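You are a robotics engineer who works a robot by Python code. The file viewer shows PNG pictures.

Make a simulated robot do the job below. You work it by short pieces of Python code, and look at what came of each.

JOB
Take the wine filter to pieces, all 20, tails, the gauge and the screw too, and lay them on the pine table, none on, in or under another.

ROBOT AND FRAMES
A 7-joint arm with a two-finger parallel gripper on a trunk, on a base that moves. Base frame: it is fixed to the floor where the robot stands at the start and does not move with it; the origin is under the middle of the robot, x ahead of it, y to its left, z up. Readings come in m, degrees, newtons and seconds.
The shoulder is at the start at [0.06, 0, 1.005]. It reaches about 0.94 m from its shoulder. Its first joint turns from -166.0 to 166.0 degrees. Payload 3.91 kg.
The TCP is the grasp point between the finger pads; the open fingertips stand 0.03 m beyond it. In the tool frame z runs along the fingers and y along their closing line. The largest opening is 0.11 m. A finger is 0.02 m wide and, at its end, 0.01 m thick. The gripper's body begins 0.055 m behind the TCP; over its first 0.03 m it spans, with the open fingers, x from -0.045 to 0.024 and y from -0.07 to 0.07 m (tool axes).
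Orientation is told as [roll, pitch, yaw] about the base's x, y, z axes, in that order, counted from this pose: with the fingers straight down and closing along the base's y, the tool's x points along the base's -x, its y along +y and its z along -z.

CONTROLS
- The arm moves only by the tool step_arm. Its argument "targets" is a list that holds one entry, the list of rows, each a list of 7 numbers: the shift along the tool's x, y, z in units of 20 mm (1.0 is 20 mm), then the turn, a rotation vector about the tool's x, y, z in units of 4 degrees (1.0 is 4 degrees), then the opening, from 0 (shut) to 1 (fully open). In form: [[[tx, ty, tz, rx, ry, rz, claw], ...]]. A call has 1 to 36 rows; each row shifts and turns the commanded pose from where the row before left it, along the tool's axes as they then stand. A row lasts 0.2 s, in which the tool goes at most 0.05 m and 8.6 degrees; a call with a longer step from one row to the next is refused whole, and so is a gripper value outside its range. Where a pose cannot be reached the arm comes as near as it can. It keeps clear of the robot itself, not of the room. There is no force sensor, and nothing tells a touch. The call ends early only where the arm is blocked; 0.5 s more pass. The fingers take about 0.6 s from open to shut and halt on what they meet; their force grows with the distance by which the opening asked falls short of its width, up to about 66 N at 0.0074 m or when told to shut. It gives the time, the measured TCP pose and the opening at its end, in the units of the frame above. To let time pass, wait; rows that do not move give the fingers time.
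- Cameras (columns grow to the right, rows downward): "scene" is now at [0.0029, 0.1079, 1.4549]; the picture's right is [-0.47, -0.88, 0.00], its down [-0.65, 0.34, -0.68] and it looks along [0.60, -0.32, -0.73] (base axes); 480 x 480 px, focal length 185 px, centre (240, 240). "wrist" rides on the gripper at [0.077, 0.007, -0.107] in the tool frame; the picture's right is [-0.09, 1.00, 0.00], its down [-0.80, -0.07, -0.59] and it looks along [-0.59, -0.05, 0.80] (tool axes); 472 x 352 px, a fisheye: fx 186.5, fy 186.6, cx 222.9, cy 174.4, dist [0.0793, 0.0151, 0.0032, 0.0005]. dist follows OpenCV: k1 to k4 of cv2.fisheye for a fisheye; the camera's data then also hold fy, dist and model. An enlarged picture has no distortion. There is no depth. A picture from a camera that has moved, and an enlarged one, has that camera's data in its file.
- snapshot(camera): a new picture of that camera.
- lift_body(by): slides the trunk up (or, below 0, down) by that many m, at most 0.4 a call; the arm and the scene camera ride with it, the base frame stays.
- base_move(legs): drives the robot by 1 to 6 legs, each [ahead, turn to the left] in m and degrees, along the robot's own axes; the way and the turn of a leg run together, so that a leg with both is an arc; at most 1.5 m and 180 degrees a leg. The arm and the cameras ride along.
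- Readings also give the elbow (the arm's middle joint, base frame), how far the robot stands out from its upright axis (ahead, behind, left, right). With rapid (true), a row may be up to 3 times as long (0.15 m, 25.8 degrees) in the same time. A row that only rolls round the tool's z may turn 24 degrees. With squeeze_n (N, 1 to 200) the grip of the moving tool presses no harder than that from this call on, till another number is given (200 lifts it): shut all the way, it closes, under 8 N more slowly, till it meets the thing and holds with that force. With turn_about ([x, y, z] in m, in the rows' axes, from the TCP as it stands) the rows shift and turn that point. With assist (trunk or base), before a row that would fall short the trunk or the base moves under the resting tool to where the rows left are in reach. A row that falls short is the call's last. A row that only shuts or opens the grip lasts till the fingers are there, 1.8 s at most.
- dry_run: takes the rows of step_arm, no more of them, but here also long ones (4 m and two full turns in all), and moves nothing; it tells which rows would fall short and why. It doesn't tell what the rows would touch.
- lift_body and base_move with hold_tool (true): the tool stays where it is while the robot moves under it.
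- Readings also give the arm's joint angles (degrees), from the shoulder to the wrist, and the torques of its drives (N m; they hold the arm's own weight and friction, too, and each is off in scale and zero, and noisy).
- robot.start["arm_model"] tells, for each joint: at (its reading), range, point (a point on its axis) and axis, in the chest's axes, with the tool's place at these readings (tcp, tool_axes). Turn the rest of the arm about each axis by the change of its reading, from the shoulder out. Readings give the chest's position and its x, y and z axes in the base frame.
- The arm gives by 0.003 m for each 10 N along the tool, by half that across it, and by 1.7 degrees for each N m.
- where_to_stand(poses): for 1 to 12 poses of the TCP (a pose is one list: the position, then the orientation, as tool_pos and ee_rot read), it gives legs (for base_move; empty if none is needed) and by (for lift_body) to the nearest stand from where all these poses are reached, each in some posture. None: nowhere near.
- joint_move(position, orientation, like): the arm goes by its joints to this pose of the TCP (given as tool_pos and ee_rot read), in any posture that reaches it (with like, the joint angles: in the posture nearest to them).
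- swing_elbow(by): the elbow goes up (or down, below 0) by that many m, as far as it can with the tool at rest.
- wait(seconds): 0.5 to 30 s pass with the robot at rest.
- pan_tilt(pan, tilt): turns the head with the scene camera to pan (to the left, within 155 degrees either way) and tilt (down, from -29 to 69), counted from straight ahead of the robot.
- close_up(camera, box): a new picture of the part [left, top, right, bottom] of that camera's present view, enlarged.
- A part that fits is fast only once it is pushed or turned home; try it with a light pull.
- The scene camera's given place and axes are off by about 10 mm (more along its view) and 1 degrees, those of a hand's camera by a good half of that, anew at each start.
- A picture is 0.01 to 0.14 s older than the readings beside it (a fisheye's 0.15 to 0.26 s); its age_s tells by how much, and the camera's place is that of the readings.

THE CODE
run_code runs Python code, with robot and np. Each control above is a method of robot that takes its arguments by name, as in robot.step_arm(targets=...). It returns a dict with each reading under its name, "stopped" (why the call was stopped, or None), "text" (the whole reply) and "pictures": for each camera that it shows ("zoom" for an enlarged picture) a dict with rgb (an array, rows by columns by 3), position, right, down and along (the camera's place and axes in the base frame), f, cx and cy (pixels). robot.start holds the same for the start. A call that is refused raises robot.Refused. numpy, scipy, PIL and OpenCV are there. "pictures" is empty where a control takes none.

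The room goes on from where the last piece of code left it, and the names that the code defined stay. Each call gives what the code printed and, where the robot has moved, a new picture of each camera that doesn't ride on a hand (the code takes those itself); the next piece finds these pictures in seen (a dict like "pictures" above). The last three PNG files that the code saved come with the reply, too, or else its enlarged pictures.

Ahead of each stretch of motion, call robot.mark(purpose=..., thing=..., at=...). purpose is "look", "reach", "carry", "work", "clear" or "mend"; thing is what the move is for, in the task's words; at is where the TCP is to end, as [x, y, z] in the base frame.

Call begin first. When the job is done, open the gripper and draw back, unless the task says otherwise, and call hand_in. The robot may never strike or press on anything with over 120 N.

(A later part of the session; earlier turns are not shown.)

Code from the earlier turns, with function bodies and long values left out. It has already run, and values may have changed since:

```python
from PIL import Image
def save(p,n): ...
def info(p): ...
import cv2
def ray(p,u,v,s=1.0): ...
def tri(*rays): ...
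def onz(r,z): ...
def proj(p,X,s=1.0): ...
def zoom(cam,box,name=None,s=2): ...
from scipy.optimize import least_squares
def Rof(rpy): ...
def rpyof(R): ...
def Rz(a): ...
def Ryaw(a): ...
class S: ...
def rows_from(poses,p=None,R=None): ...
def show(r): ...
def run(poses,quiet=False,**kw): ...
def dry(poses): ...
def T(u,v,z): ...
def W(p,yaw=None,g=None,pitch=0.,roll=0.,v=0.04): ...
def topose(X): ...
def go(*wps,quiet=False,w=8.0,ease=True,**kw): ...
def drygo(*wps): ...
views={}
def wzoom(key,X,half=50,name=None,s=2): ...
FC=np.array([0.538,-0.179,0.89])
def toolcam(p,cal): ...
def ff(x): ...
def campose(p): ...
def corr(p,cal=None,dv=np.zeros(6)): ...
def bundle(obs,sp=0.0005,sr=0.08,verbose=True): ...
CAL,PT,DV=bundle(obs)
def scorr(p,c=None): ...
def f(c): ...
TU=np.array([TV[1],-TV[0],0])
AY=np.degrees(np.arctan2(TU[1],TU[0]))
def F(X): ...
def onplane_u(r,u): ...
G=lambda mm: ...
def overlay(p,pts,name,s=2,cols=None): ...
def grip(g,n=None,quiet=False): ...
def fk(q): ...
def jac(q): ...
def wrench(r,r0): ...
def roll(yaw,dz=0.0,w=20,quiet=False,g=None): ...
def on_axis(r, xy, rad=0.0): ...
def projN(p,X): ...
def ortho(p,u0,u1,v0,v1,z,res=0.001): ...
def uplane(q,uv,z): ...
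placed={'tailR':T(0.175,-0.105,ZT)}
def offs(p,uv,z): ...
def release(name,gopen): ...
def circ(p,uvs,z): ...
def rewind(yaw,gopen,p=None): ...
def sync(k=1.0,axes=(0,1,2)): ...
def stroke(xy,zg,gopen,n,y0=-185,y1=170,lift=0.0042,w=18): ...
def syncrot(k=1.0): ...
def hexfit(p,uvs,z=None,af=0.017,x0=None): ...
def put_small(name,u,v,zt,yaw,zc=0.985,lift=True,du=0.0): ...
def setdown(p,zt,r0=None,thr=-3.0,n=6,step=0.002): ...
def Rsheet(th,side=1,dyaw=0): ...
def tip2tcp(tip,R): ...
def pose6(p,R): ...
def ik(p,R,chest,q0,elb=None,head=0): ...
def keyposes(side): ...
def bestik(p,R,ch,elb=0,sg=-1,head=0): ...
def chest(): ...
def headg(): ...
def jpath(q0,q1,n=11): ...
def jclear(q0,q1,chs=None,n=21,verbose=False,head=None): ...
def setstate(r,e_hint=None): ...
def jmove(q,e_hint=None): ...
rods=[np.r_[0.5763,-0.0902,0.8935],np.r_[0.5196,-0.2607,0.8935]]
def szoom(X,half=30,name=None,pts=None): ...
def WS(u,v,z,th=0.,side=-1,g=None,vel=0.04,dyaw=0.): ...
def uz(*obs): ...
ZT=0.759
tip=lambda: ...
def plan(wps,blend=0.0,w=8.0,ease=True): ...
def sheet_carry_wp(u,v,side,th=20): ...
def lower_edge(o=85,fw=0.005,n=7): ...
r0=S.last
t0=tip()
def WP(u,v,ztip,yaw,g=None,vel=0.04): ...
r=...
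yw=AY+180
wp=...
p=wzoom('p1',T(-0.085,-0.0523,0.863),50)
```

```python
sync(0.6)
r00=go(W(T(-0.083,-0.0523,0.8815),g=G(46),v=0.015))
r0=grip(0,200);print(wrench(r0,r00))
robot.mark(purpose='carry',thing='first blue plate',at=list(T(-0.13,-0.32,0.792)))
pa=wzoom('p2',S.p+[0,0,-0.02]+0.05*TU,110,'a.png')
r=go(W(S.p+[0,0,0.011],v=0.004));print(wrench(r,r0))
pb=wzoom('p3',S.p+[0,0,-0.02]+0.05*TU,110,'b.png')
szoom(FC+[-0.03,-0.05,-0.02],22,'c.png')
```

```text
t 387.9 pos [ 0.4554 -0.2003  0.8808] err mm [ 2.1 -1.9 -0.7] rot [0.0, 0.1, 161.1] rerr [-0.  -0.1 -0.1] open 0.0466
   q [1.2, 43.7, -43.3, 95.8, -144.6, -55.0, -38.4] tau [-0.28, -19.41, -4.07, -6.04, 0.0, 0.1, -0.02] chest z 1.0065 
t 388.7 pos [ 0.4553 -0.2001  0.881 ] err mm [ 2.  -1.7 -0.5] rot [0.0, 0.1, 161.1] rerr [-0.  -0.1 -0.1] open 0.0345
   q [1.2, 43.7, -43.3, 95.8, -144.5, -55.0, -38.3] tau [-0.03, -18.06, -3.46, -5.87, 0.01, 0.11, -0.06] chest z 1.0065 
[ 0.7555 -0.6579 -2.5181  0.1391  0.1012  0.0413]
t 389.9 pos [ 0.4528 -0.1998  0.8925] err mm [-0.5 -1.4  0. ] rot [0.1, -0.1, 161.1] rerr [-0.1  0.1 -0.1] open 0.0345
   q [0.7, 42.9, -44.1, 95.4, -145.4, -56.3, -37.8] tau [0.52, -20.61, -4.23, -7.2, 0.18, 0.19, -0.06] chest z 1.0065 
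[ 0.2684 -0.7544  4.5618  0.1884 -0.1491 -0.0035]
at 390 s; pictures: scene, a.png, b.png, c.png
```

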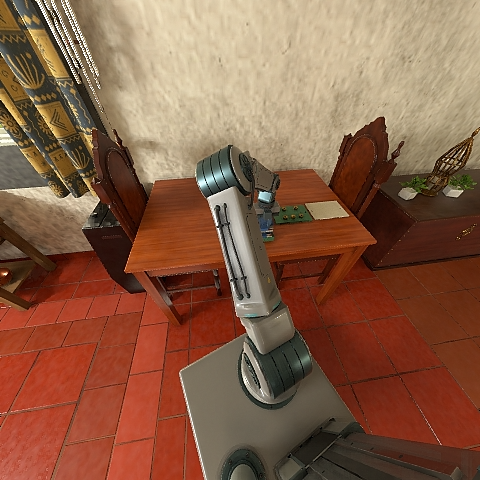

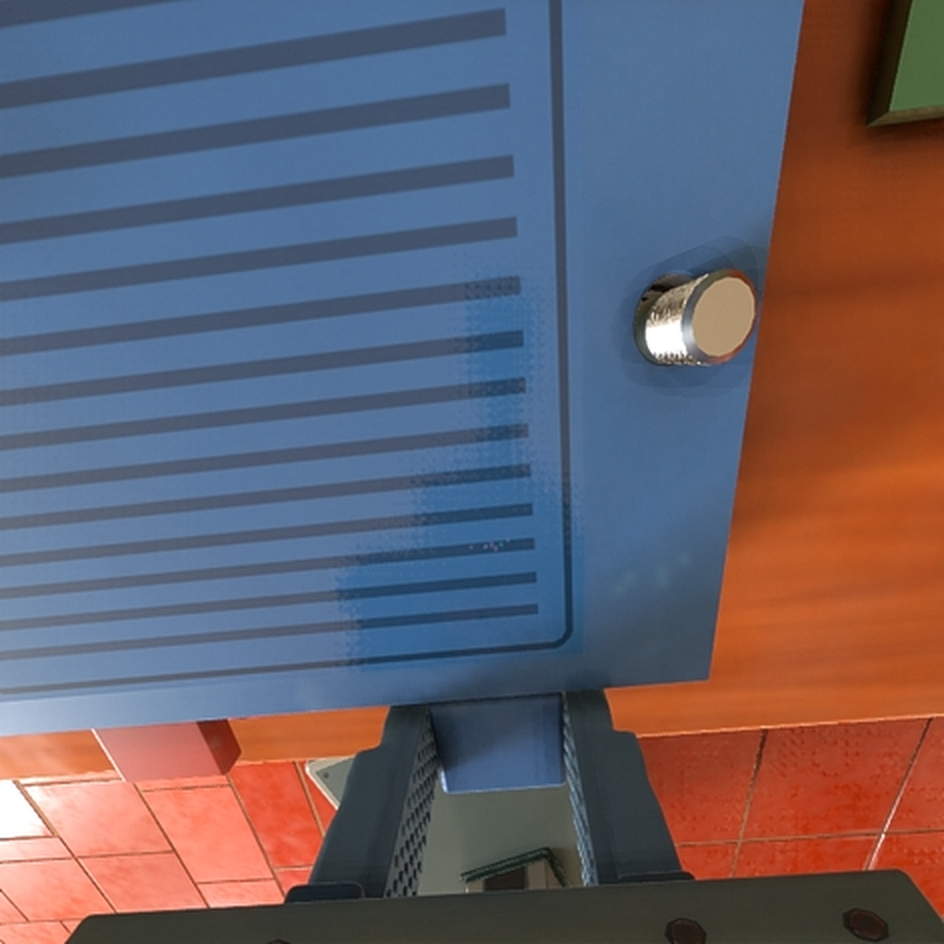

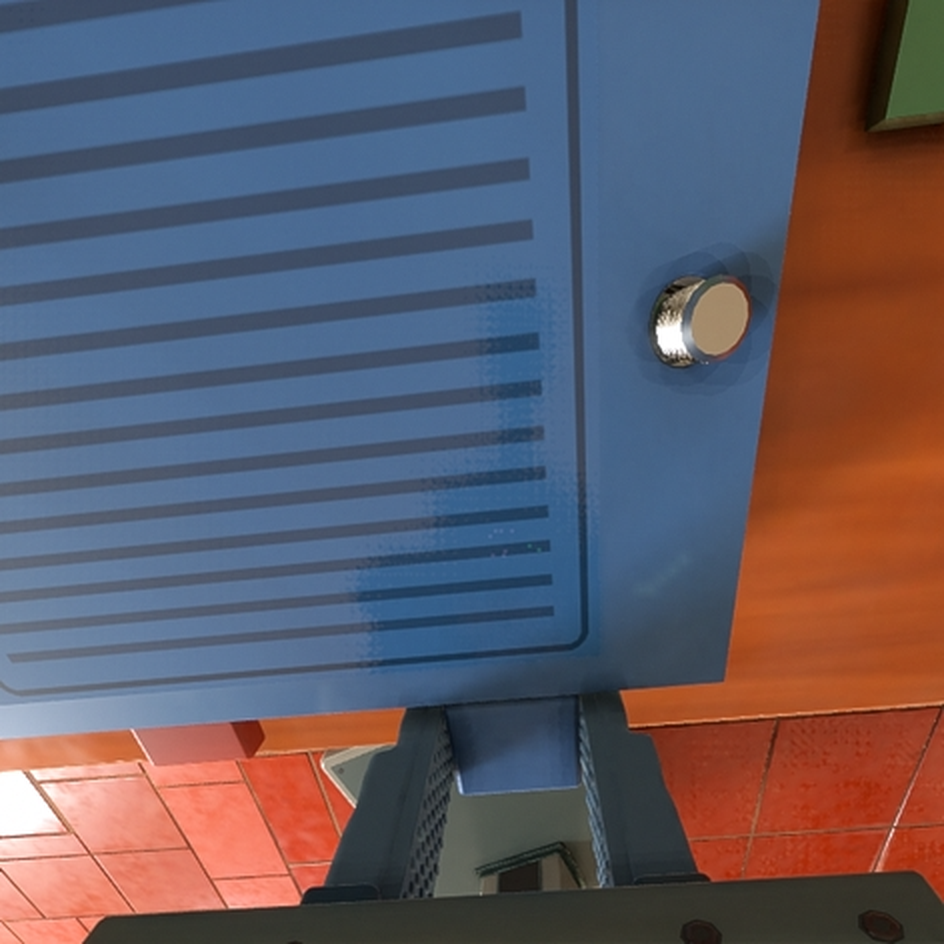

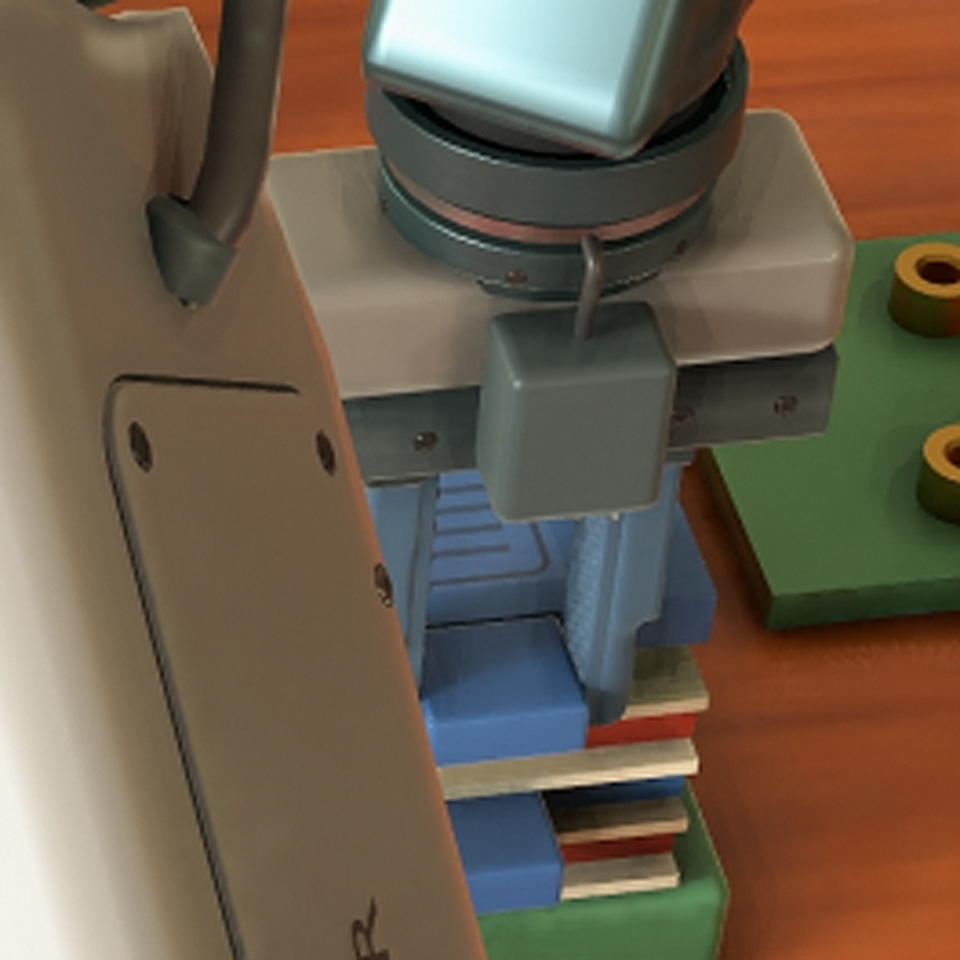

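```python
r=go(W(S.p+[0,0,0.035],v=0.007),W([S.p[0],S.p[1],0.952],v=0.012));print(wrench(r,r0))
pb=wzoom('p3',S.p+[0,0,-0.02]+0.05*TU,110,'b.png')
okc=abs(r['opening']-0.0345)<0.002 and abs(r['tool_pos'][2]-S.p[2])<0.003
print(okc)
szoom(FC+[-0.03,-0.05,0.0],22,'c.png')
```

```text
t 392.2 pos [ 0.4527 -0.199   0.9528] err mm [-0.6 -0.6  0.8] rot [-0.3, 0.4, 161.1] rerr [ 0.2 -0.5 -0.1] open 0.0002
   q [-2.1, 39.1, -49.2, 92.6, -147.4, -63.4, -36.4] tau [-0.32, -18.2, -4.12, -7.02, -0.07, -0.02, -0.01] chest z 1.0052 
[ 0.6867  0.0319  2.6877  0.0183  0.293  -0.0479]
False
at 392 s; pictures: scene, b.png, c.png
```

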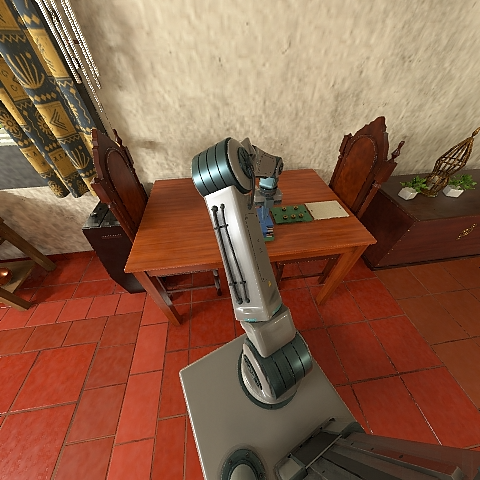

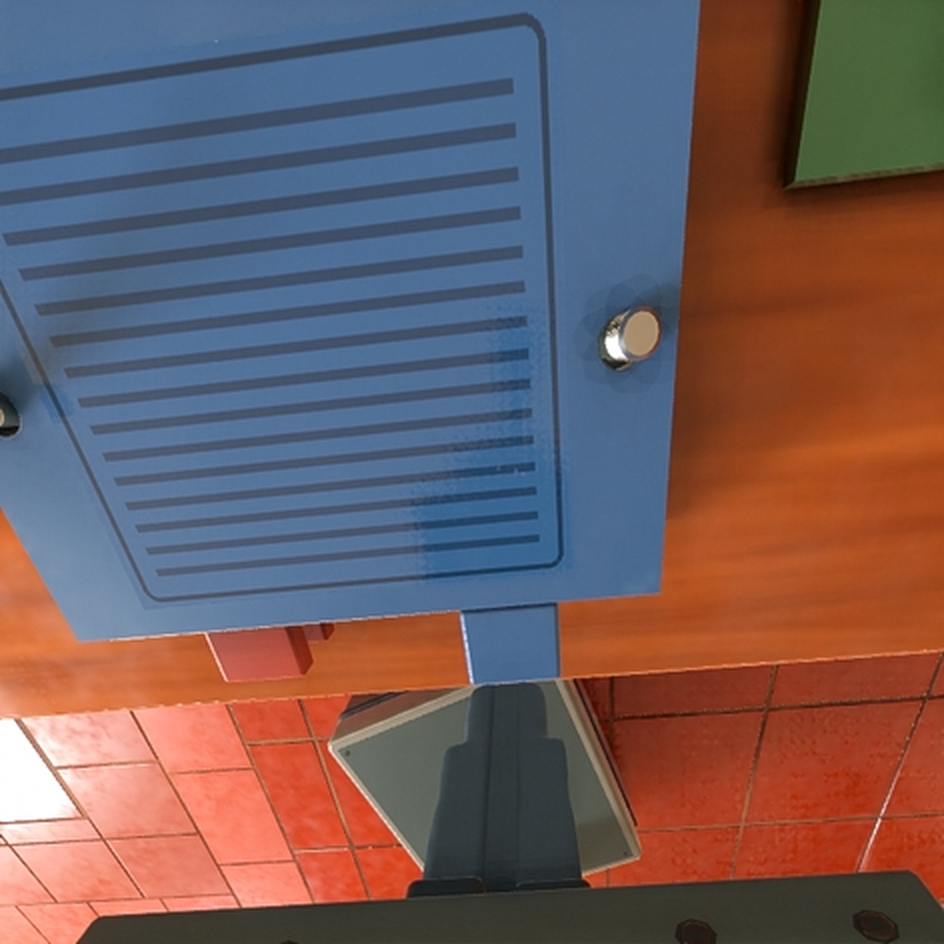

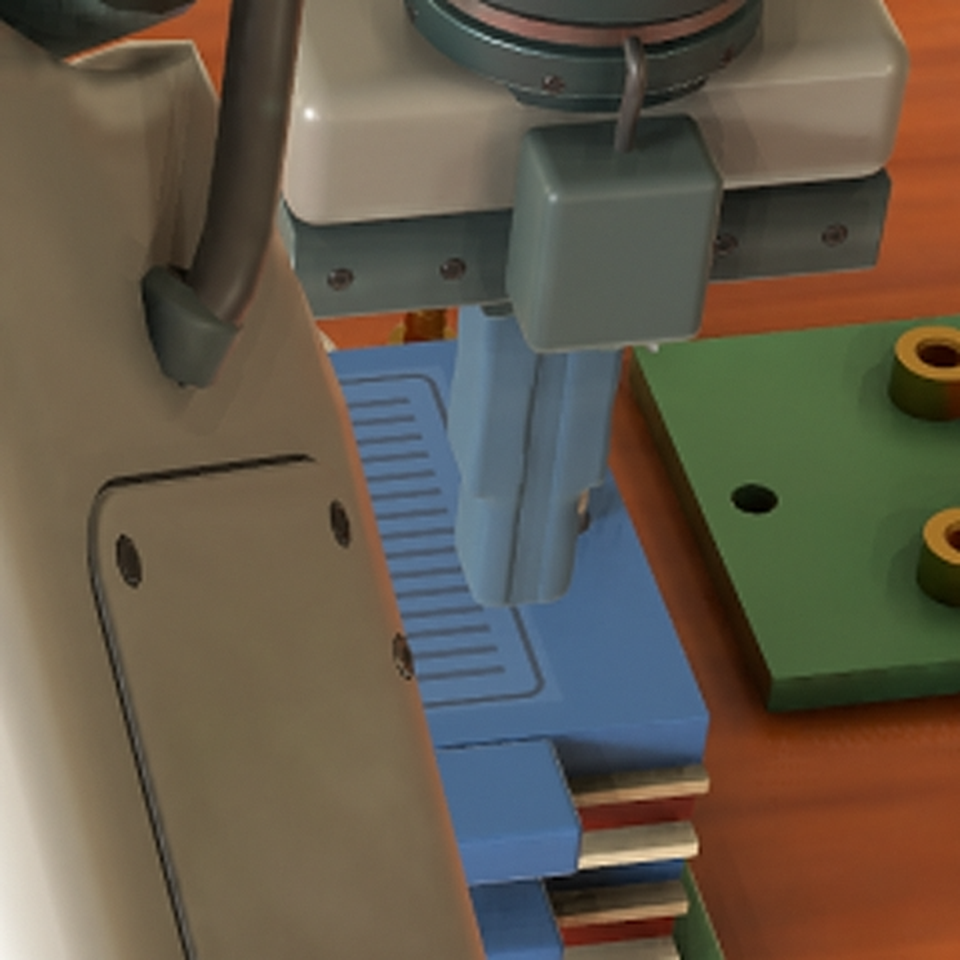

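```python
def intool(p,uv,zt):
    o,d=ray(toolcam(p,CAL),*uv,2);return o+d*(zt-o[2])/d[2]
for nm,p,uv in [('grip',pa,(723,315)),('end',views['p3'],(642,333))]:
    z=p['tp'][2]-0.8935
    X=intool(p,uv,z);print(nm,np.round(X*1000,1),F(onz(ray(corr(p),*uv,2),0.8935)),p['tp'],F(rods[1]))
w=robot.snapshot(camera='wrist')['pictures']['wrist'];Image.fromarray(w['rgb']).resize((1416,1056),Image.LANCZOS).save('a.png')
szoom(T(0.05,-0.1,0.8),40,'b.png',[T(0.175,-0.105,0.80),T(-0.078,-0.105,0.849),T(-0.083,-0.115,0.76)])
```

```text
grip [ 81.4  36.5 -12.5] [ 0.0002 -0.0895  0.8935] [ 0.4553 -0.2001  0.881 ] [-0.0002 -0.09    0.8935]
end [81.8 37.9 59.3] [-0.0009 -0.0907  0.8935] [ 0.4527 -0.199   0.9528] [-0.0002 -0.09    0.8935]
at 392 s; pictures: a.png, b.png
```

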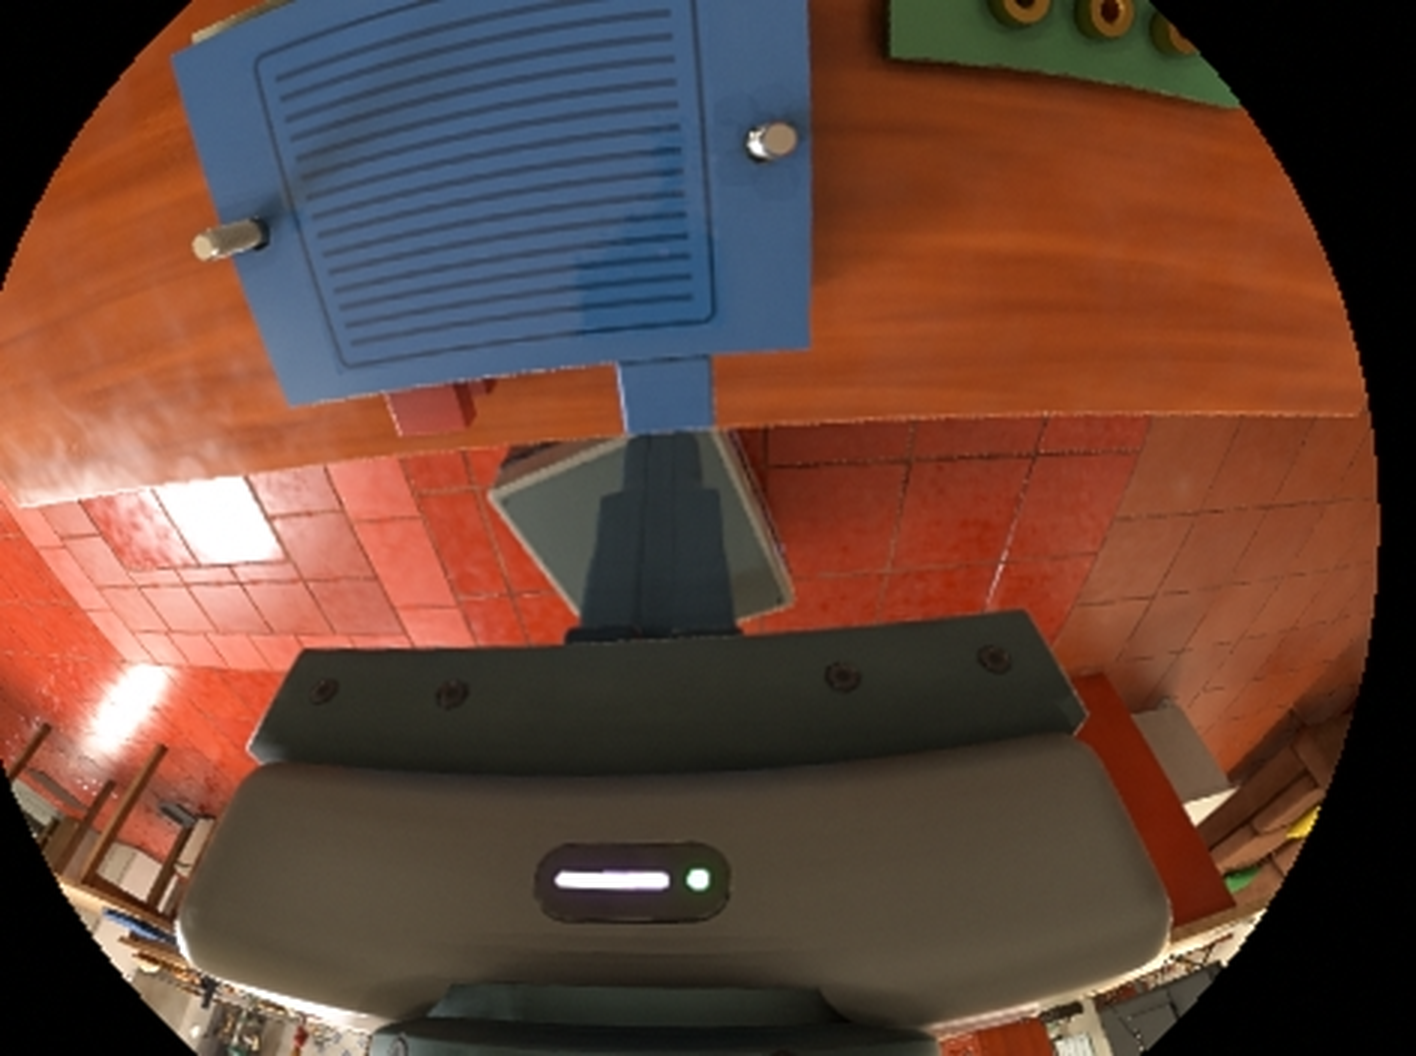

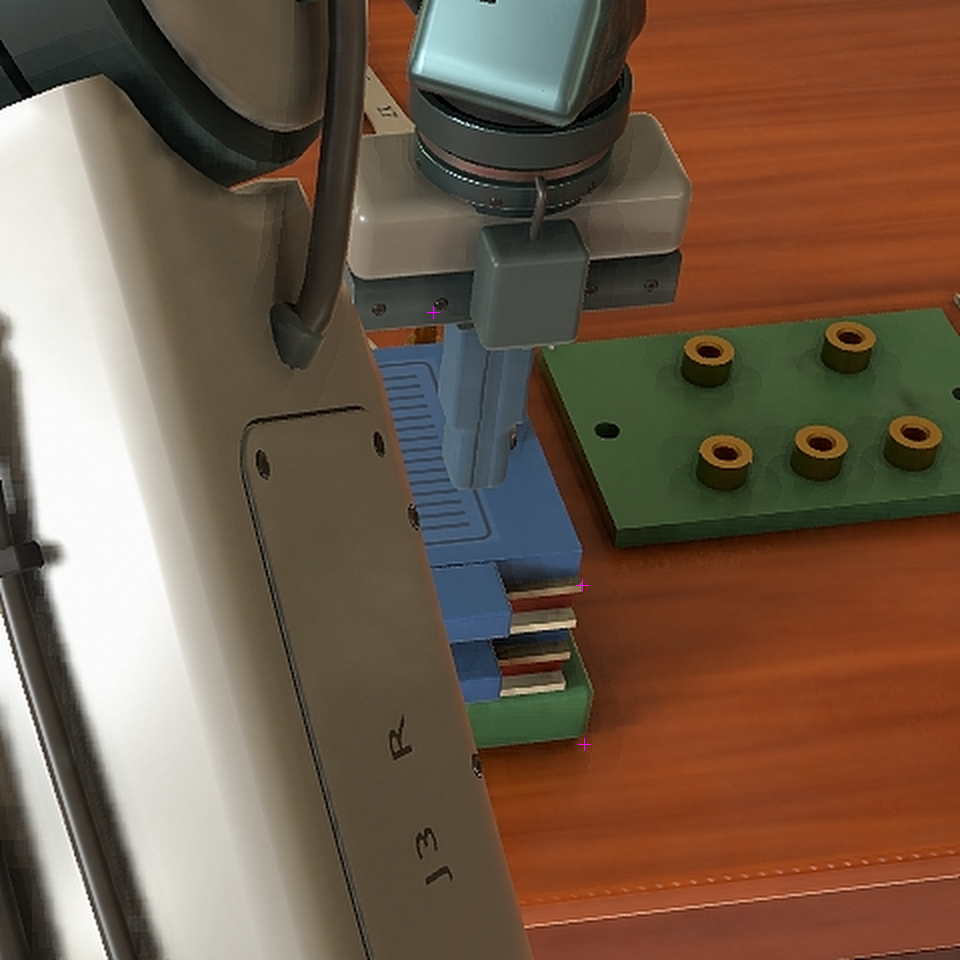

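```python
robot.mark(purpose='mend',thing='first blue plate',at=list(T(-0.083,-0.0523,0.881)))
sync(0.6);syncrot(0.6)
r00=go(W(T(-0.0835,-0.0523,0.915),AY+180,G(48),v=0.02),W(T(-0.0835,-0.0523,0.8812),v=0.012))
r0=grip(0,200);print(wrench(r0,r00))
pR=wzoom('rR',rods[1]+[0,0,-0.015],20,'a.png')
pL=wzoom('rL',rods[0]+[0,0,-0.015],20,'b.png')
```

```text
t 393.7 pos [ 0.4527 -0.1992  0.8813] err mm [-0.2 -1.   0.1] rot [0.0, -0.2, 161.0] rerr [ 0.1  0.2 -0.2] open 0.0476
   q [-0.2, 44.5, -45.5, 95.7, -143.0, -56.1, -39.3] tau [1.29, -17.56, -3.93, -4.38, -0.45, -0.08, -0.13] chest z 1.0052 
t 394.5 pos [ 0.453  -0.1979  0.8822] err mm [0.1 0.3 1. ] rot [0.0, -0.1, 161.2] rerr [ 0.   0.1 -0. ] open 0.0339
   q [-0.1, 44.4, -45.4, 95.9, -142.9, -55.9, -39.7] tau [0.32, -17.82, -3.83, -5.49, -0.04, 0.08, -0.07] chest z 1.0052 
[ 2.4375  0.3601  0.813   0.0104  0.0348 -0.0615]
at 395 s; pictures: scene, a.png, b.png
```

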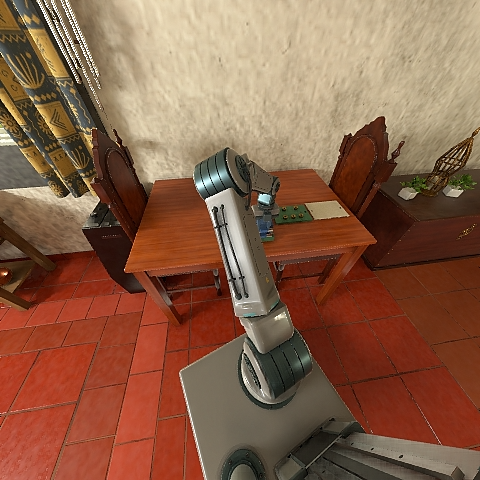

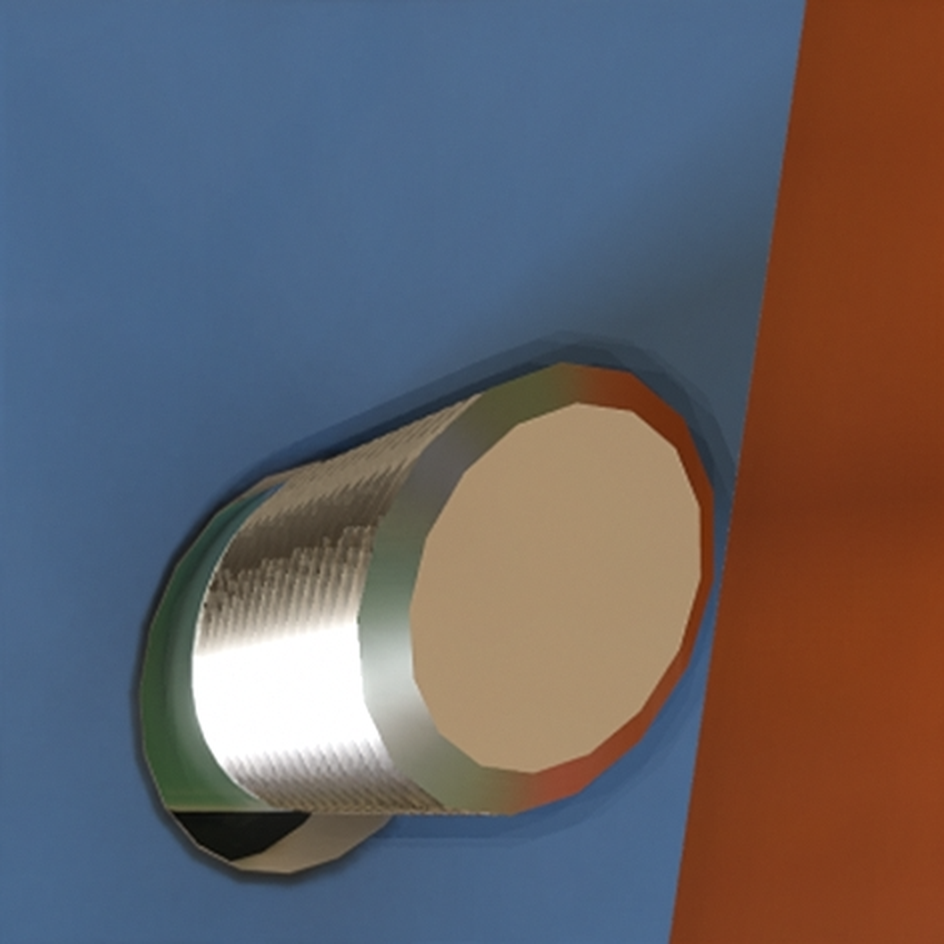

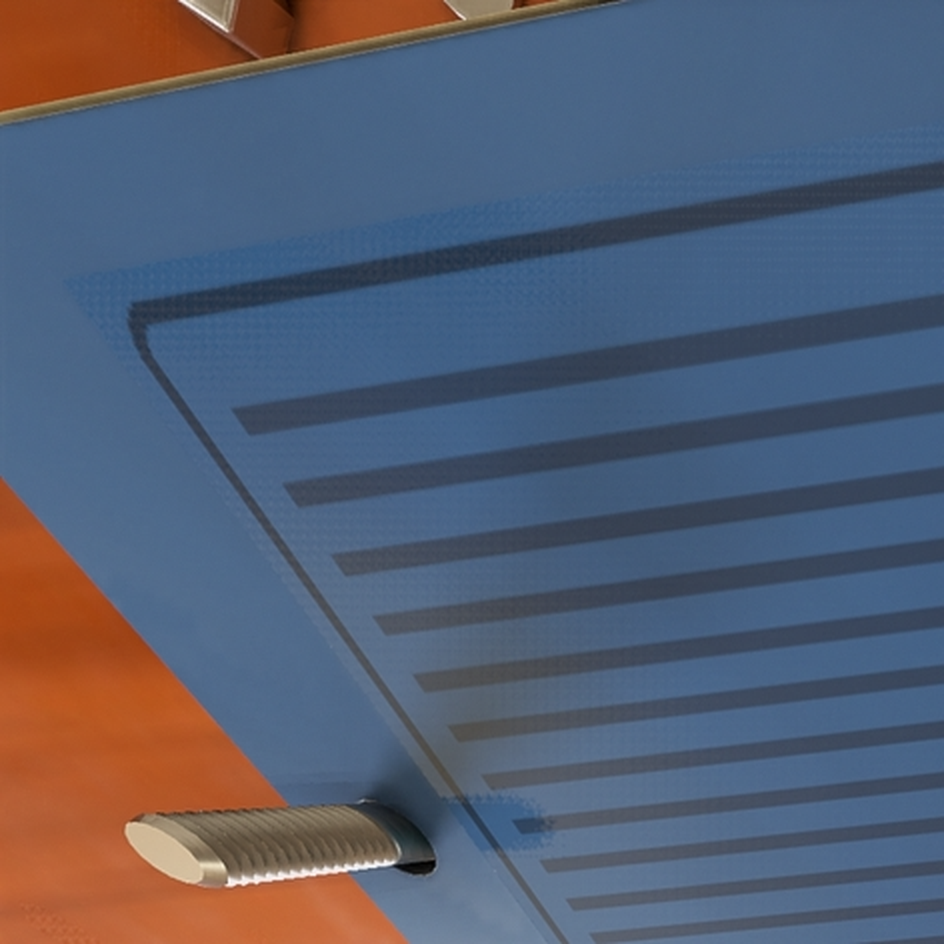

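```python
def circ_tool(p,uvs,zt):
    P=np.array([intool(p,uv,zt)[:2] for uv in uvs])
    s=least_squares(lambda x:np.linalg.norm(P-x[:2],axis=1)-x[2],np.r_[P.mean(0),0.006],x_scale=0.001);return s.x
ztcp=0.8815
hR=circ_tool(pR,[(141,715),(152,620),(180,560),(225,508),(280,474),(150,770),(175,822),(215,862),(280,872),(340,853),(385,820)],ztcp-0.863)
print('hole R',hR*1000,'rod R',intool(pR,(556,588),ztcp-0.8935)*1000, circ_tool(pR,[(411,640),(578,404),(700,560),(530,773)],ztcp-0.8935)*1000)
hL=circ_tool(pL,[(365,799),(385,806),(410,823),(431,847),(436,866),(422,875),(402,868)],ztcp-0.863)
print('hole L',hL*1000,'rod L',intool(pL,(163,852),ztcp-0.8935)*1000)
print(np.linalg.norm(hR[:2]-hL[:2]),pR['tR'])
```

```text
hole R [81.1485 37.3811  5.9746] rod R [ 82.0531  37.1077 -12.    ] [81.9167 37.087   3.944 ]
hole L [  81.128  -143.0801    6.0724] rod L [  82.151  -141.5445  -12.    ]
0.1804611802788772 [[ 0.9466 -0.3223 -0.0017]
 [-0.3223 -0.9466  0.0006]
 [-0.0017  0.     -1.    ]]
at 395 s; pictures: none, as the robot has not moved
```

```python
ZR=0.8935
def findrod(i,name=None):
    w=robot.snapshot(camera='wrist')['pictures']['wrist'];w['tp']=np.array(S.last['tool_pos'])
    c=proj(corr(w),rods[i]);h=14
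    p=zoom('wrist',[c[0]-h,max(c[1]-h,0),c[0]+h,max(c[1]-h,0)+2*h]);p['tp']=w['tp'];p['tR']=Rof(S.last['ee_rot'])
    s=proj(corr(p),rods[i]);im=cv2.GaussianBlur(p['rgb'],(5,5),0)
    tp=0.5*(campose(p)[0]+p['tp']);zt=tp[2]-ZR
    best=None
    for dx,dy in [(0,0),(8,0),(-8,0),(0,8),(0,-8)]:
        sx,sy=int(s[0]+dx),int(s[1]+dy)
        if not(0<=sx<im.shape[1] and 0<=sy<im.shape[0]): continue
        m=np.zeros((im.shape[0]+2,im.shape[1]+2),np.uint8)
        cv2.floodFill(im.copy(),m,(sx,sy),0,(9,9,9),(9,9,9),cv2.FLOODFILL_MASK_ONLY|cv2.FLOODFILL_FIXED_RANGE|4)
        m=cv2.morphologyEx(m[1:-1,1:-1],cv2.MORPH_OPEN,np.ones((5,5),np.uint8))
        cs,_=cv2.findContours(m,cv2.RETR_EXTERNAL,cv2.CHAIN_APPROX_NONE)
        if not cs: continue
        cc=max(cs,key=len)[::3,0,:]
        if len(cc)<8: continue
        q=toolcam(p,CAL);P=[]
        for u,v in cc:
            o,d=ray(q,u,v);P.append((o+d*(zt-o[2])/d[2])[:2])
        P=np.array(P);f=least_squares(lambda x:np.linalg.norm(P-x[:2],axis=1)-x[2],np.r_[P.mean(0),0.004],x_scale=0.001,loss='soft_l1',f_scale=0.0002)
        sc_=np.sqrt(np.mean(f.fun**2))+abs(f.x[2]-0.0038)
        if best is None or sc_<best[0]: best=(sc_,f.x)
    if name: Image.fromarray(p['rgb']).save(name)
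    return best
print(findrod(1,'a.png'),findrod(0,'b.png'))
```

```text
Traceback (most recent call last):
  File "code92", line 27, in <module>
    print(findrod(1,'a.png'),findrod(0,'b.png'))
                             ~~~~~~~^^^^^^^^^^^
  File "code92", line 5, in findrod
    p=zoom('wrist',[c[0]-h,max(c[1]-h,0),c[0]+h,max(c[1]-h,0)+2*h]);p['tp']=w['tp'];p['tR']=Rof(S.last['ee_rot'])
  File "code5", line 9, in zoom
    r=robot.close_up(camera=cam,box=[int(round(b)) for b in box]); p=r['pictures']['zoom']
Refused: -10 is not a number from 0 to 472
at 395 s; pictures: a.png
```

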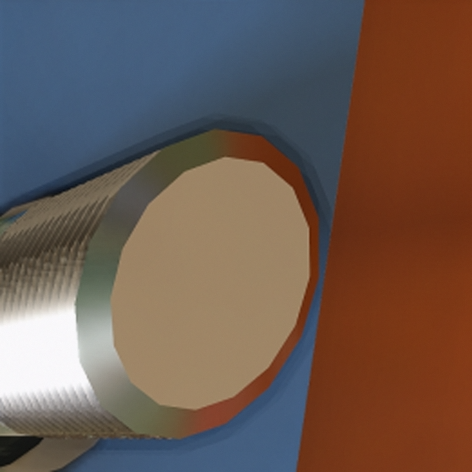

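```python
def guided_lift(i,target,zend,r0,step=0.008,fmax=9.0,vel=0.004,zvis=None):
    yaw0=r0['ee_rot'][2]
    while S.p[2]<zend-1e-4:
        d=np.zeros(3);msg=''
        if zvis is None or S.p[2]<zvis:
            b=findrod(i)
            if b and b[0]<0.0008:
                e=b[1][:2]-target;d=S.R[:,:2]@np.clip(0.8*e,-0.0012,0.0012);d[2]=0;msg='rod err mm %s'%np.round(e*1000,2)
            else: msg='rod not found %s'%str(b)
        r=go(W(S.p+d+[0,0,min(step,zend-S.p[2])],v=vel),quiet=True)
        w_=wrench(r,r0)
        print('z',round(S.p[2],4),'ez',round((r['tool_pos'][2]-S.p[2])*1000,1),msg,'F',np.round(w_[:3],1),'rot',r['ee_rot'],'open',r['opening'])
        if w_[2]>fmax or abs(r['opening']-r0['opening'])>0.0012: return False
    return True
print(findrod(1))
robot.mark(purpose='carry',thing='first blue plate',at=list(T(-0.13,-0.314,0.792)))
ok=guided_lift(1,hR[:2],S.p[2]+0.024,r0,step=0.006,vel=0.003)
pb=wzoom('p3',S.p+[0,0,-0.02]+0.05*TU,110,'b.png')
pR=wzoom('rR',rods[1],20,'a.png')
```

```text
(np.float64(8.887550702145792e-05), array([0.0819, 0.037 , 0.0039]))
z 0.8872 ez -1.6 rod err mm [ 0.78 -0.35] F [ 0.6 -0.2  5.7] rot [0.1, -0.3, 161.2] open 0.0339
z 0.8932 ez -1.7 rod err mm [0.66 0.98] F [0.8 0.3 5.3] rot [0.1, -0.3, 161.3] open 0.0339
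z 0.8992 ez -0.1 rod err mm [-0.36 -0.01] F [1.3 0.1 6.2] rot [0.1, -0.3, 161.3] open 0.0339
z 0.9052 ez -0.3 rod err mm [-0.   -0.24] F [ 1.5 -0.5  4.9] rot [0.1, -0.3, 161.3] open 0.0339
at 399 s; pictures: scene, b.png, a.png
```

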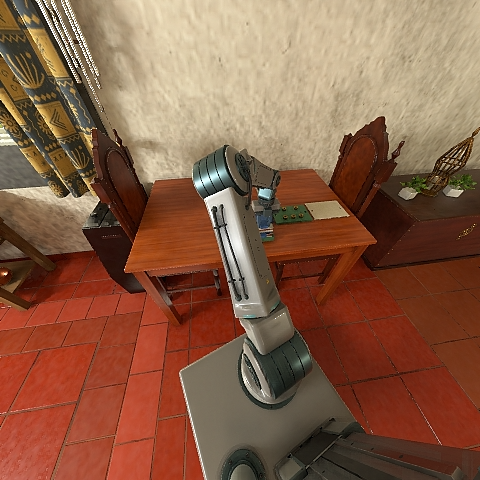

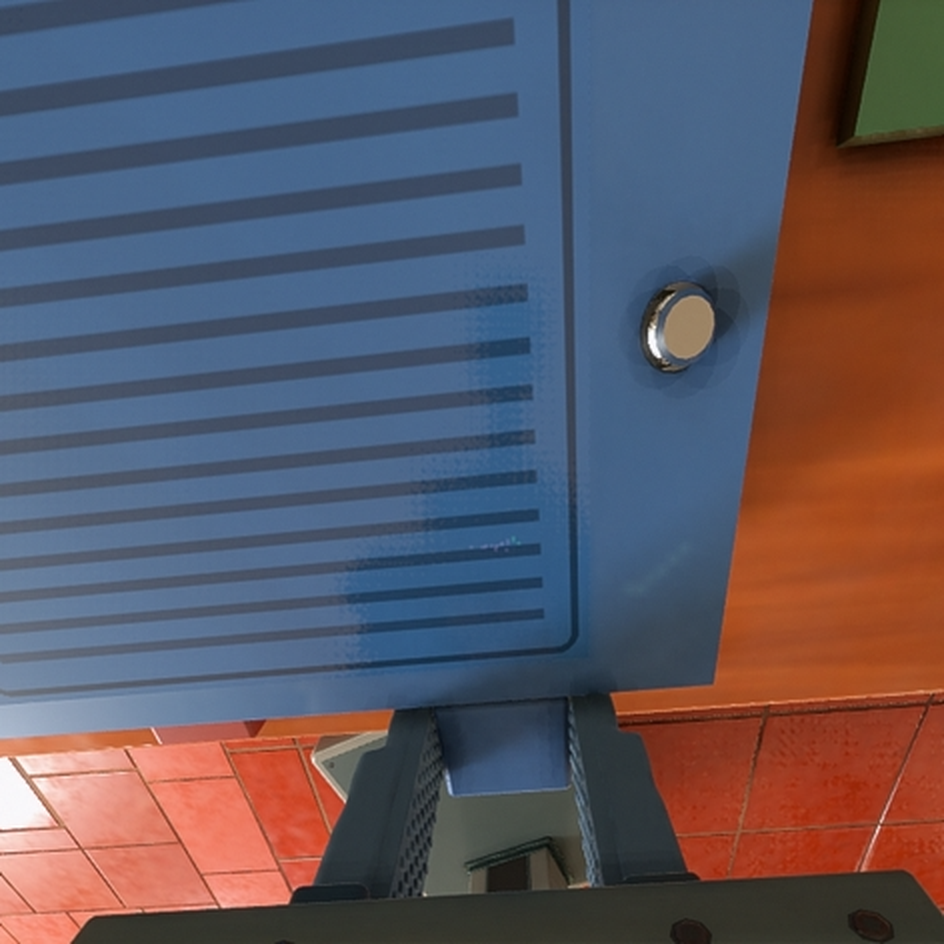

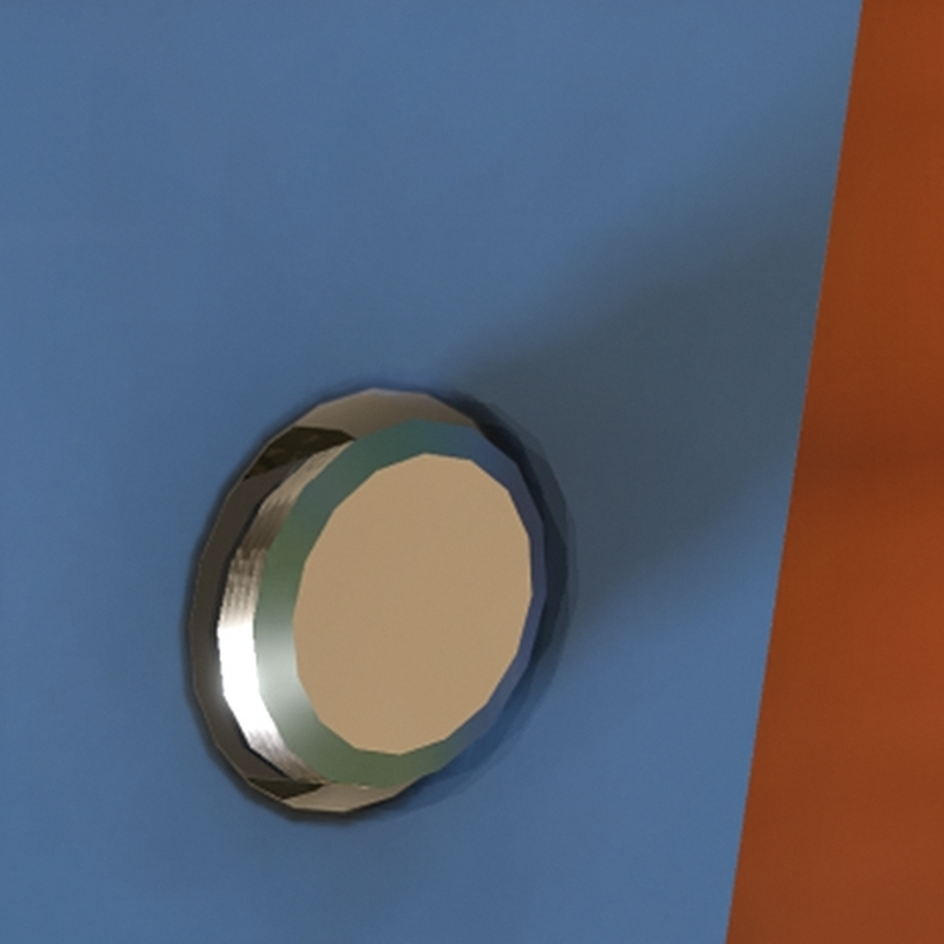

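```python
ok=guided_lift(1,hR[:2],0.932,r0,step=0.007,vel=0.0035,zvis=0.915)
if ok: r=go(W([S.p[0],S.p[1],0.950],v=0.008));print(wrench(r,r0))
pb=wzoom('p3',S.p+[0,0,-0.02]+0.05*TU,110,'b.png')
szoom(FC+[-0.03,-0.05,0.02],22,'c.png')
```

```text
z 0.9122 ez -1.9 rod err mm [-0.23  0.3 ] F [1.5 0.2 7. ] rot [0.1, -0.3, 161.3] open 0.0339
z 0.9192 ez -1.4 rod err mm [-0.15 -0.38] F [ 1.4 -0.4  6.6] rot [0.2, -0.3, 161.3] open 0.0339
z 0.9262 ez -1.1  F [ 1.8 -0.3  6. ] rot [0.1, -0.3, 161.3] open 0.0339
z 0.932 ez -0.7  F [ 2.  -0.2  5.8] rot [0.1, -0.3, 161.3] open 0.0339
t 404.1 pos [ 0.453  -0.1991  0.9487] err mm [-0.3 -0.5 -1.3] rot [0.2, -0.3, 161.3] rerr [-0.1  0.3  0.1] open 0.0339
   q [-2.3, 39.7, -49.4, 92.3, -147.5, -63.6, -36.3] tau [0.05, -19.44, -4.5, -8.11, 0.16, 0.07, -0.02] chest z 1.0052 
[ 2.3598 -0.3944  5.6056  0.1779  0.2968 -0.0502]
at 404 s; pictures: scene, b.png, c.png
```

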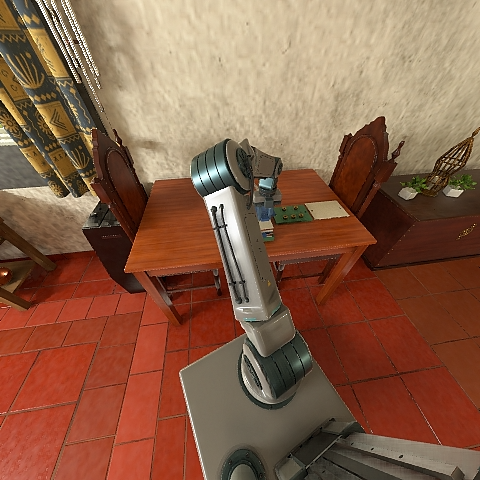

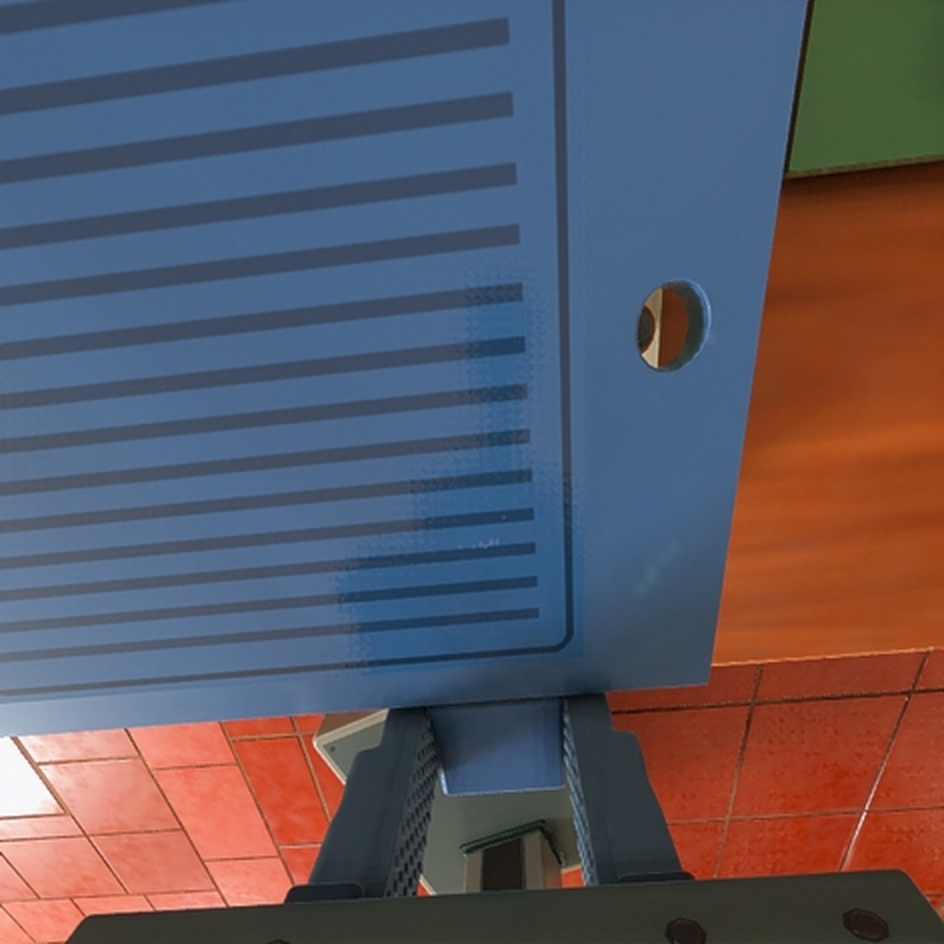

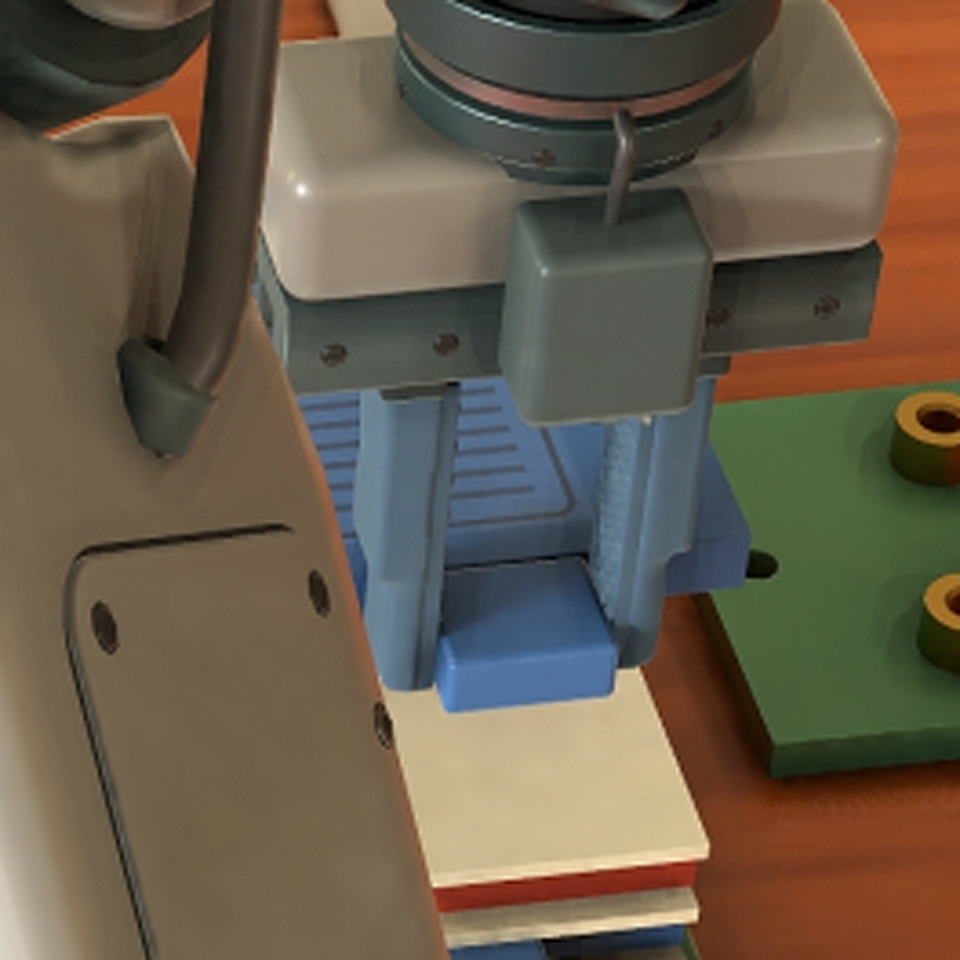

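```python
def put_plate(name,u,v,zt=0.7915):
    robot.mark(purpose='carry',thing=name,at=list(T(u,v,zt)))
    wp=[W(T(u,v,0.952),v=0.03),W(T(u,v,zt+0.02),v=0.025),W(T(u,v,zt+0.005),v=0.008)]
    r=drygo(*wp)
    if 'every row' not in r['text']: return False
    go(*wp,ease=2)
    return setdown(T(u,v,zt),zt,thr=-3.5)
sync(0.5)
ok=put_plate('first blue plate',-0.128,-0.315)
pb=wzoom('p3',S.p+[0,0,-0.02]+0.05*TU,130,'b.png')
szoom(T(-0.03,-0.25,0.78),36,'c.png')
```

```text
every row is in reach
t 408.5 pos [ 0.3267 -0.4338  0.7971] err mm [ 0.5 -1.1  0.6] rot [0.3, -0.1, 161.3] rerr [-0.3  0.2  0.1] open 0.0339
   q [32.9, 60.0, -41.1, 79.2, -137.4, -56.6, -64.1] tau [-0.19, -24.86, -5.17, -6.41, 0.11, -0.01, -0.04] chest z 1.0052 
z 0.7896 meas 0.7908 ez 0.6 fz -1.1
z 0.7876 meas 0.7897 ez 1.5 fz -5.7
at 410 s; pictures: scene, b.png, c.png
```

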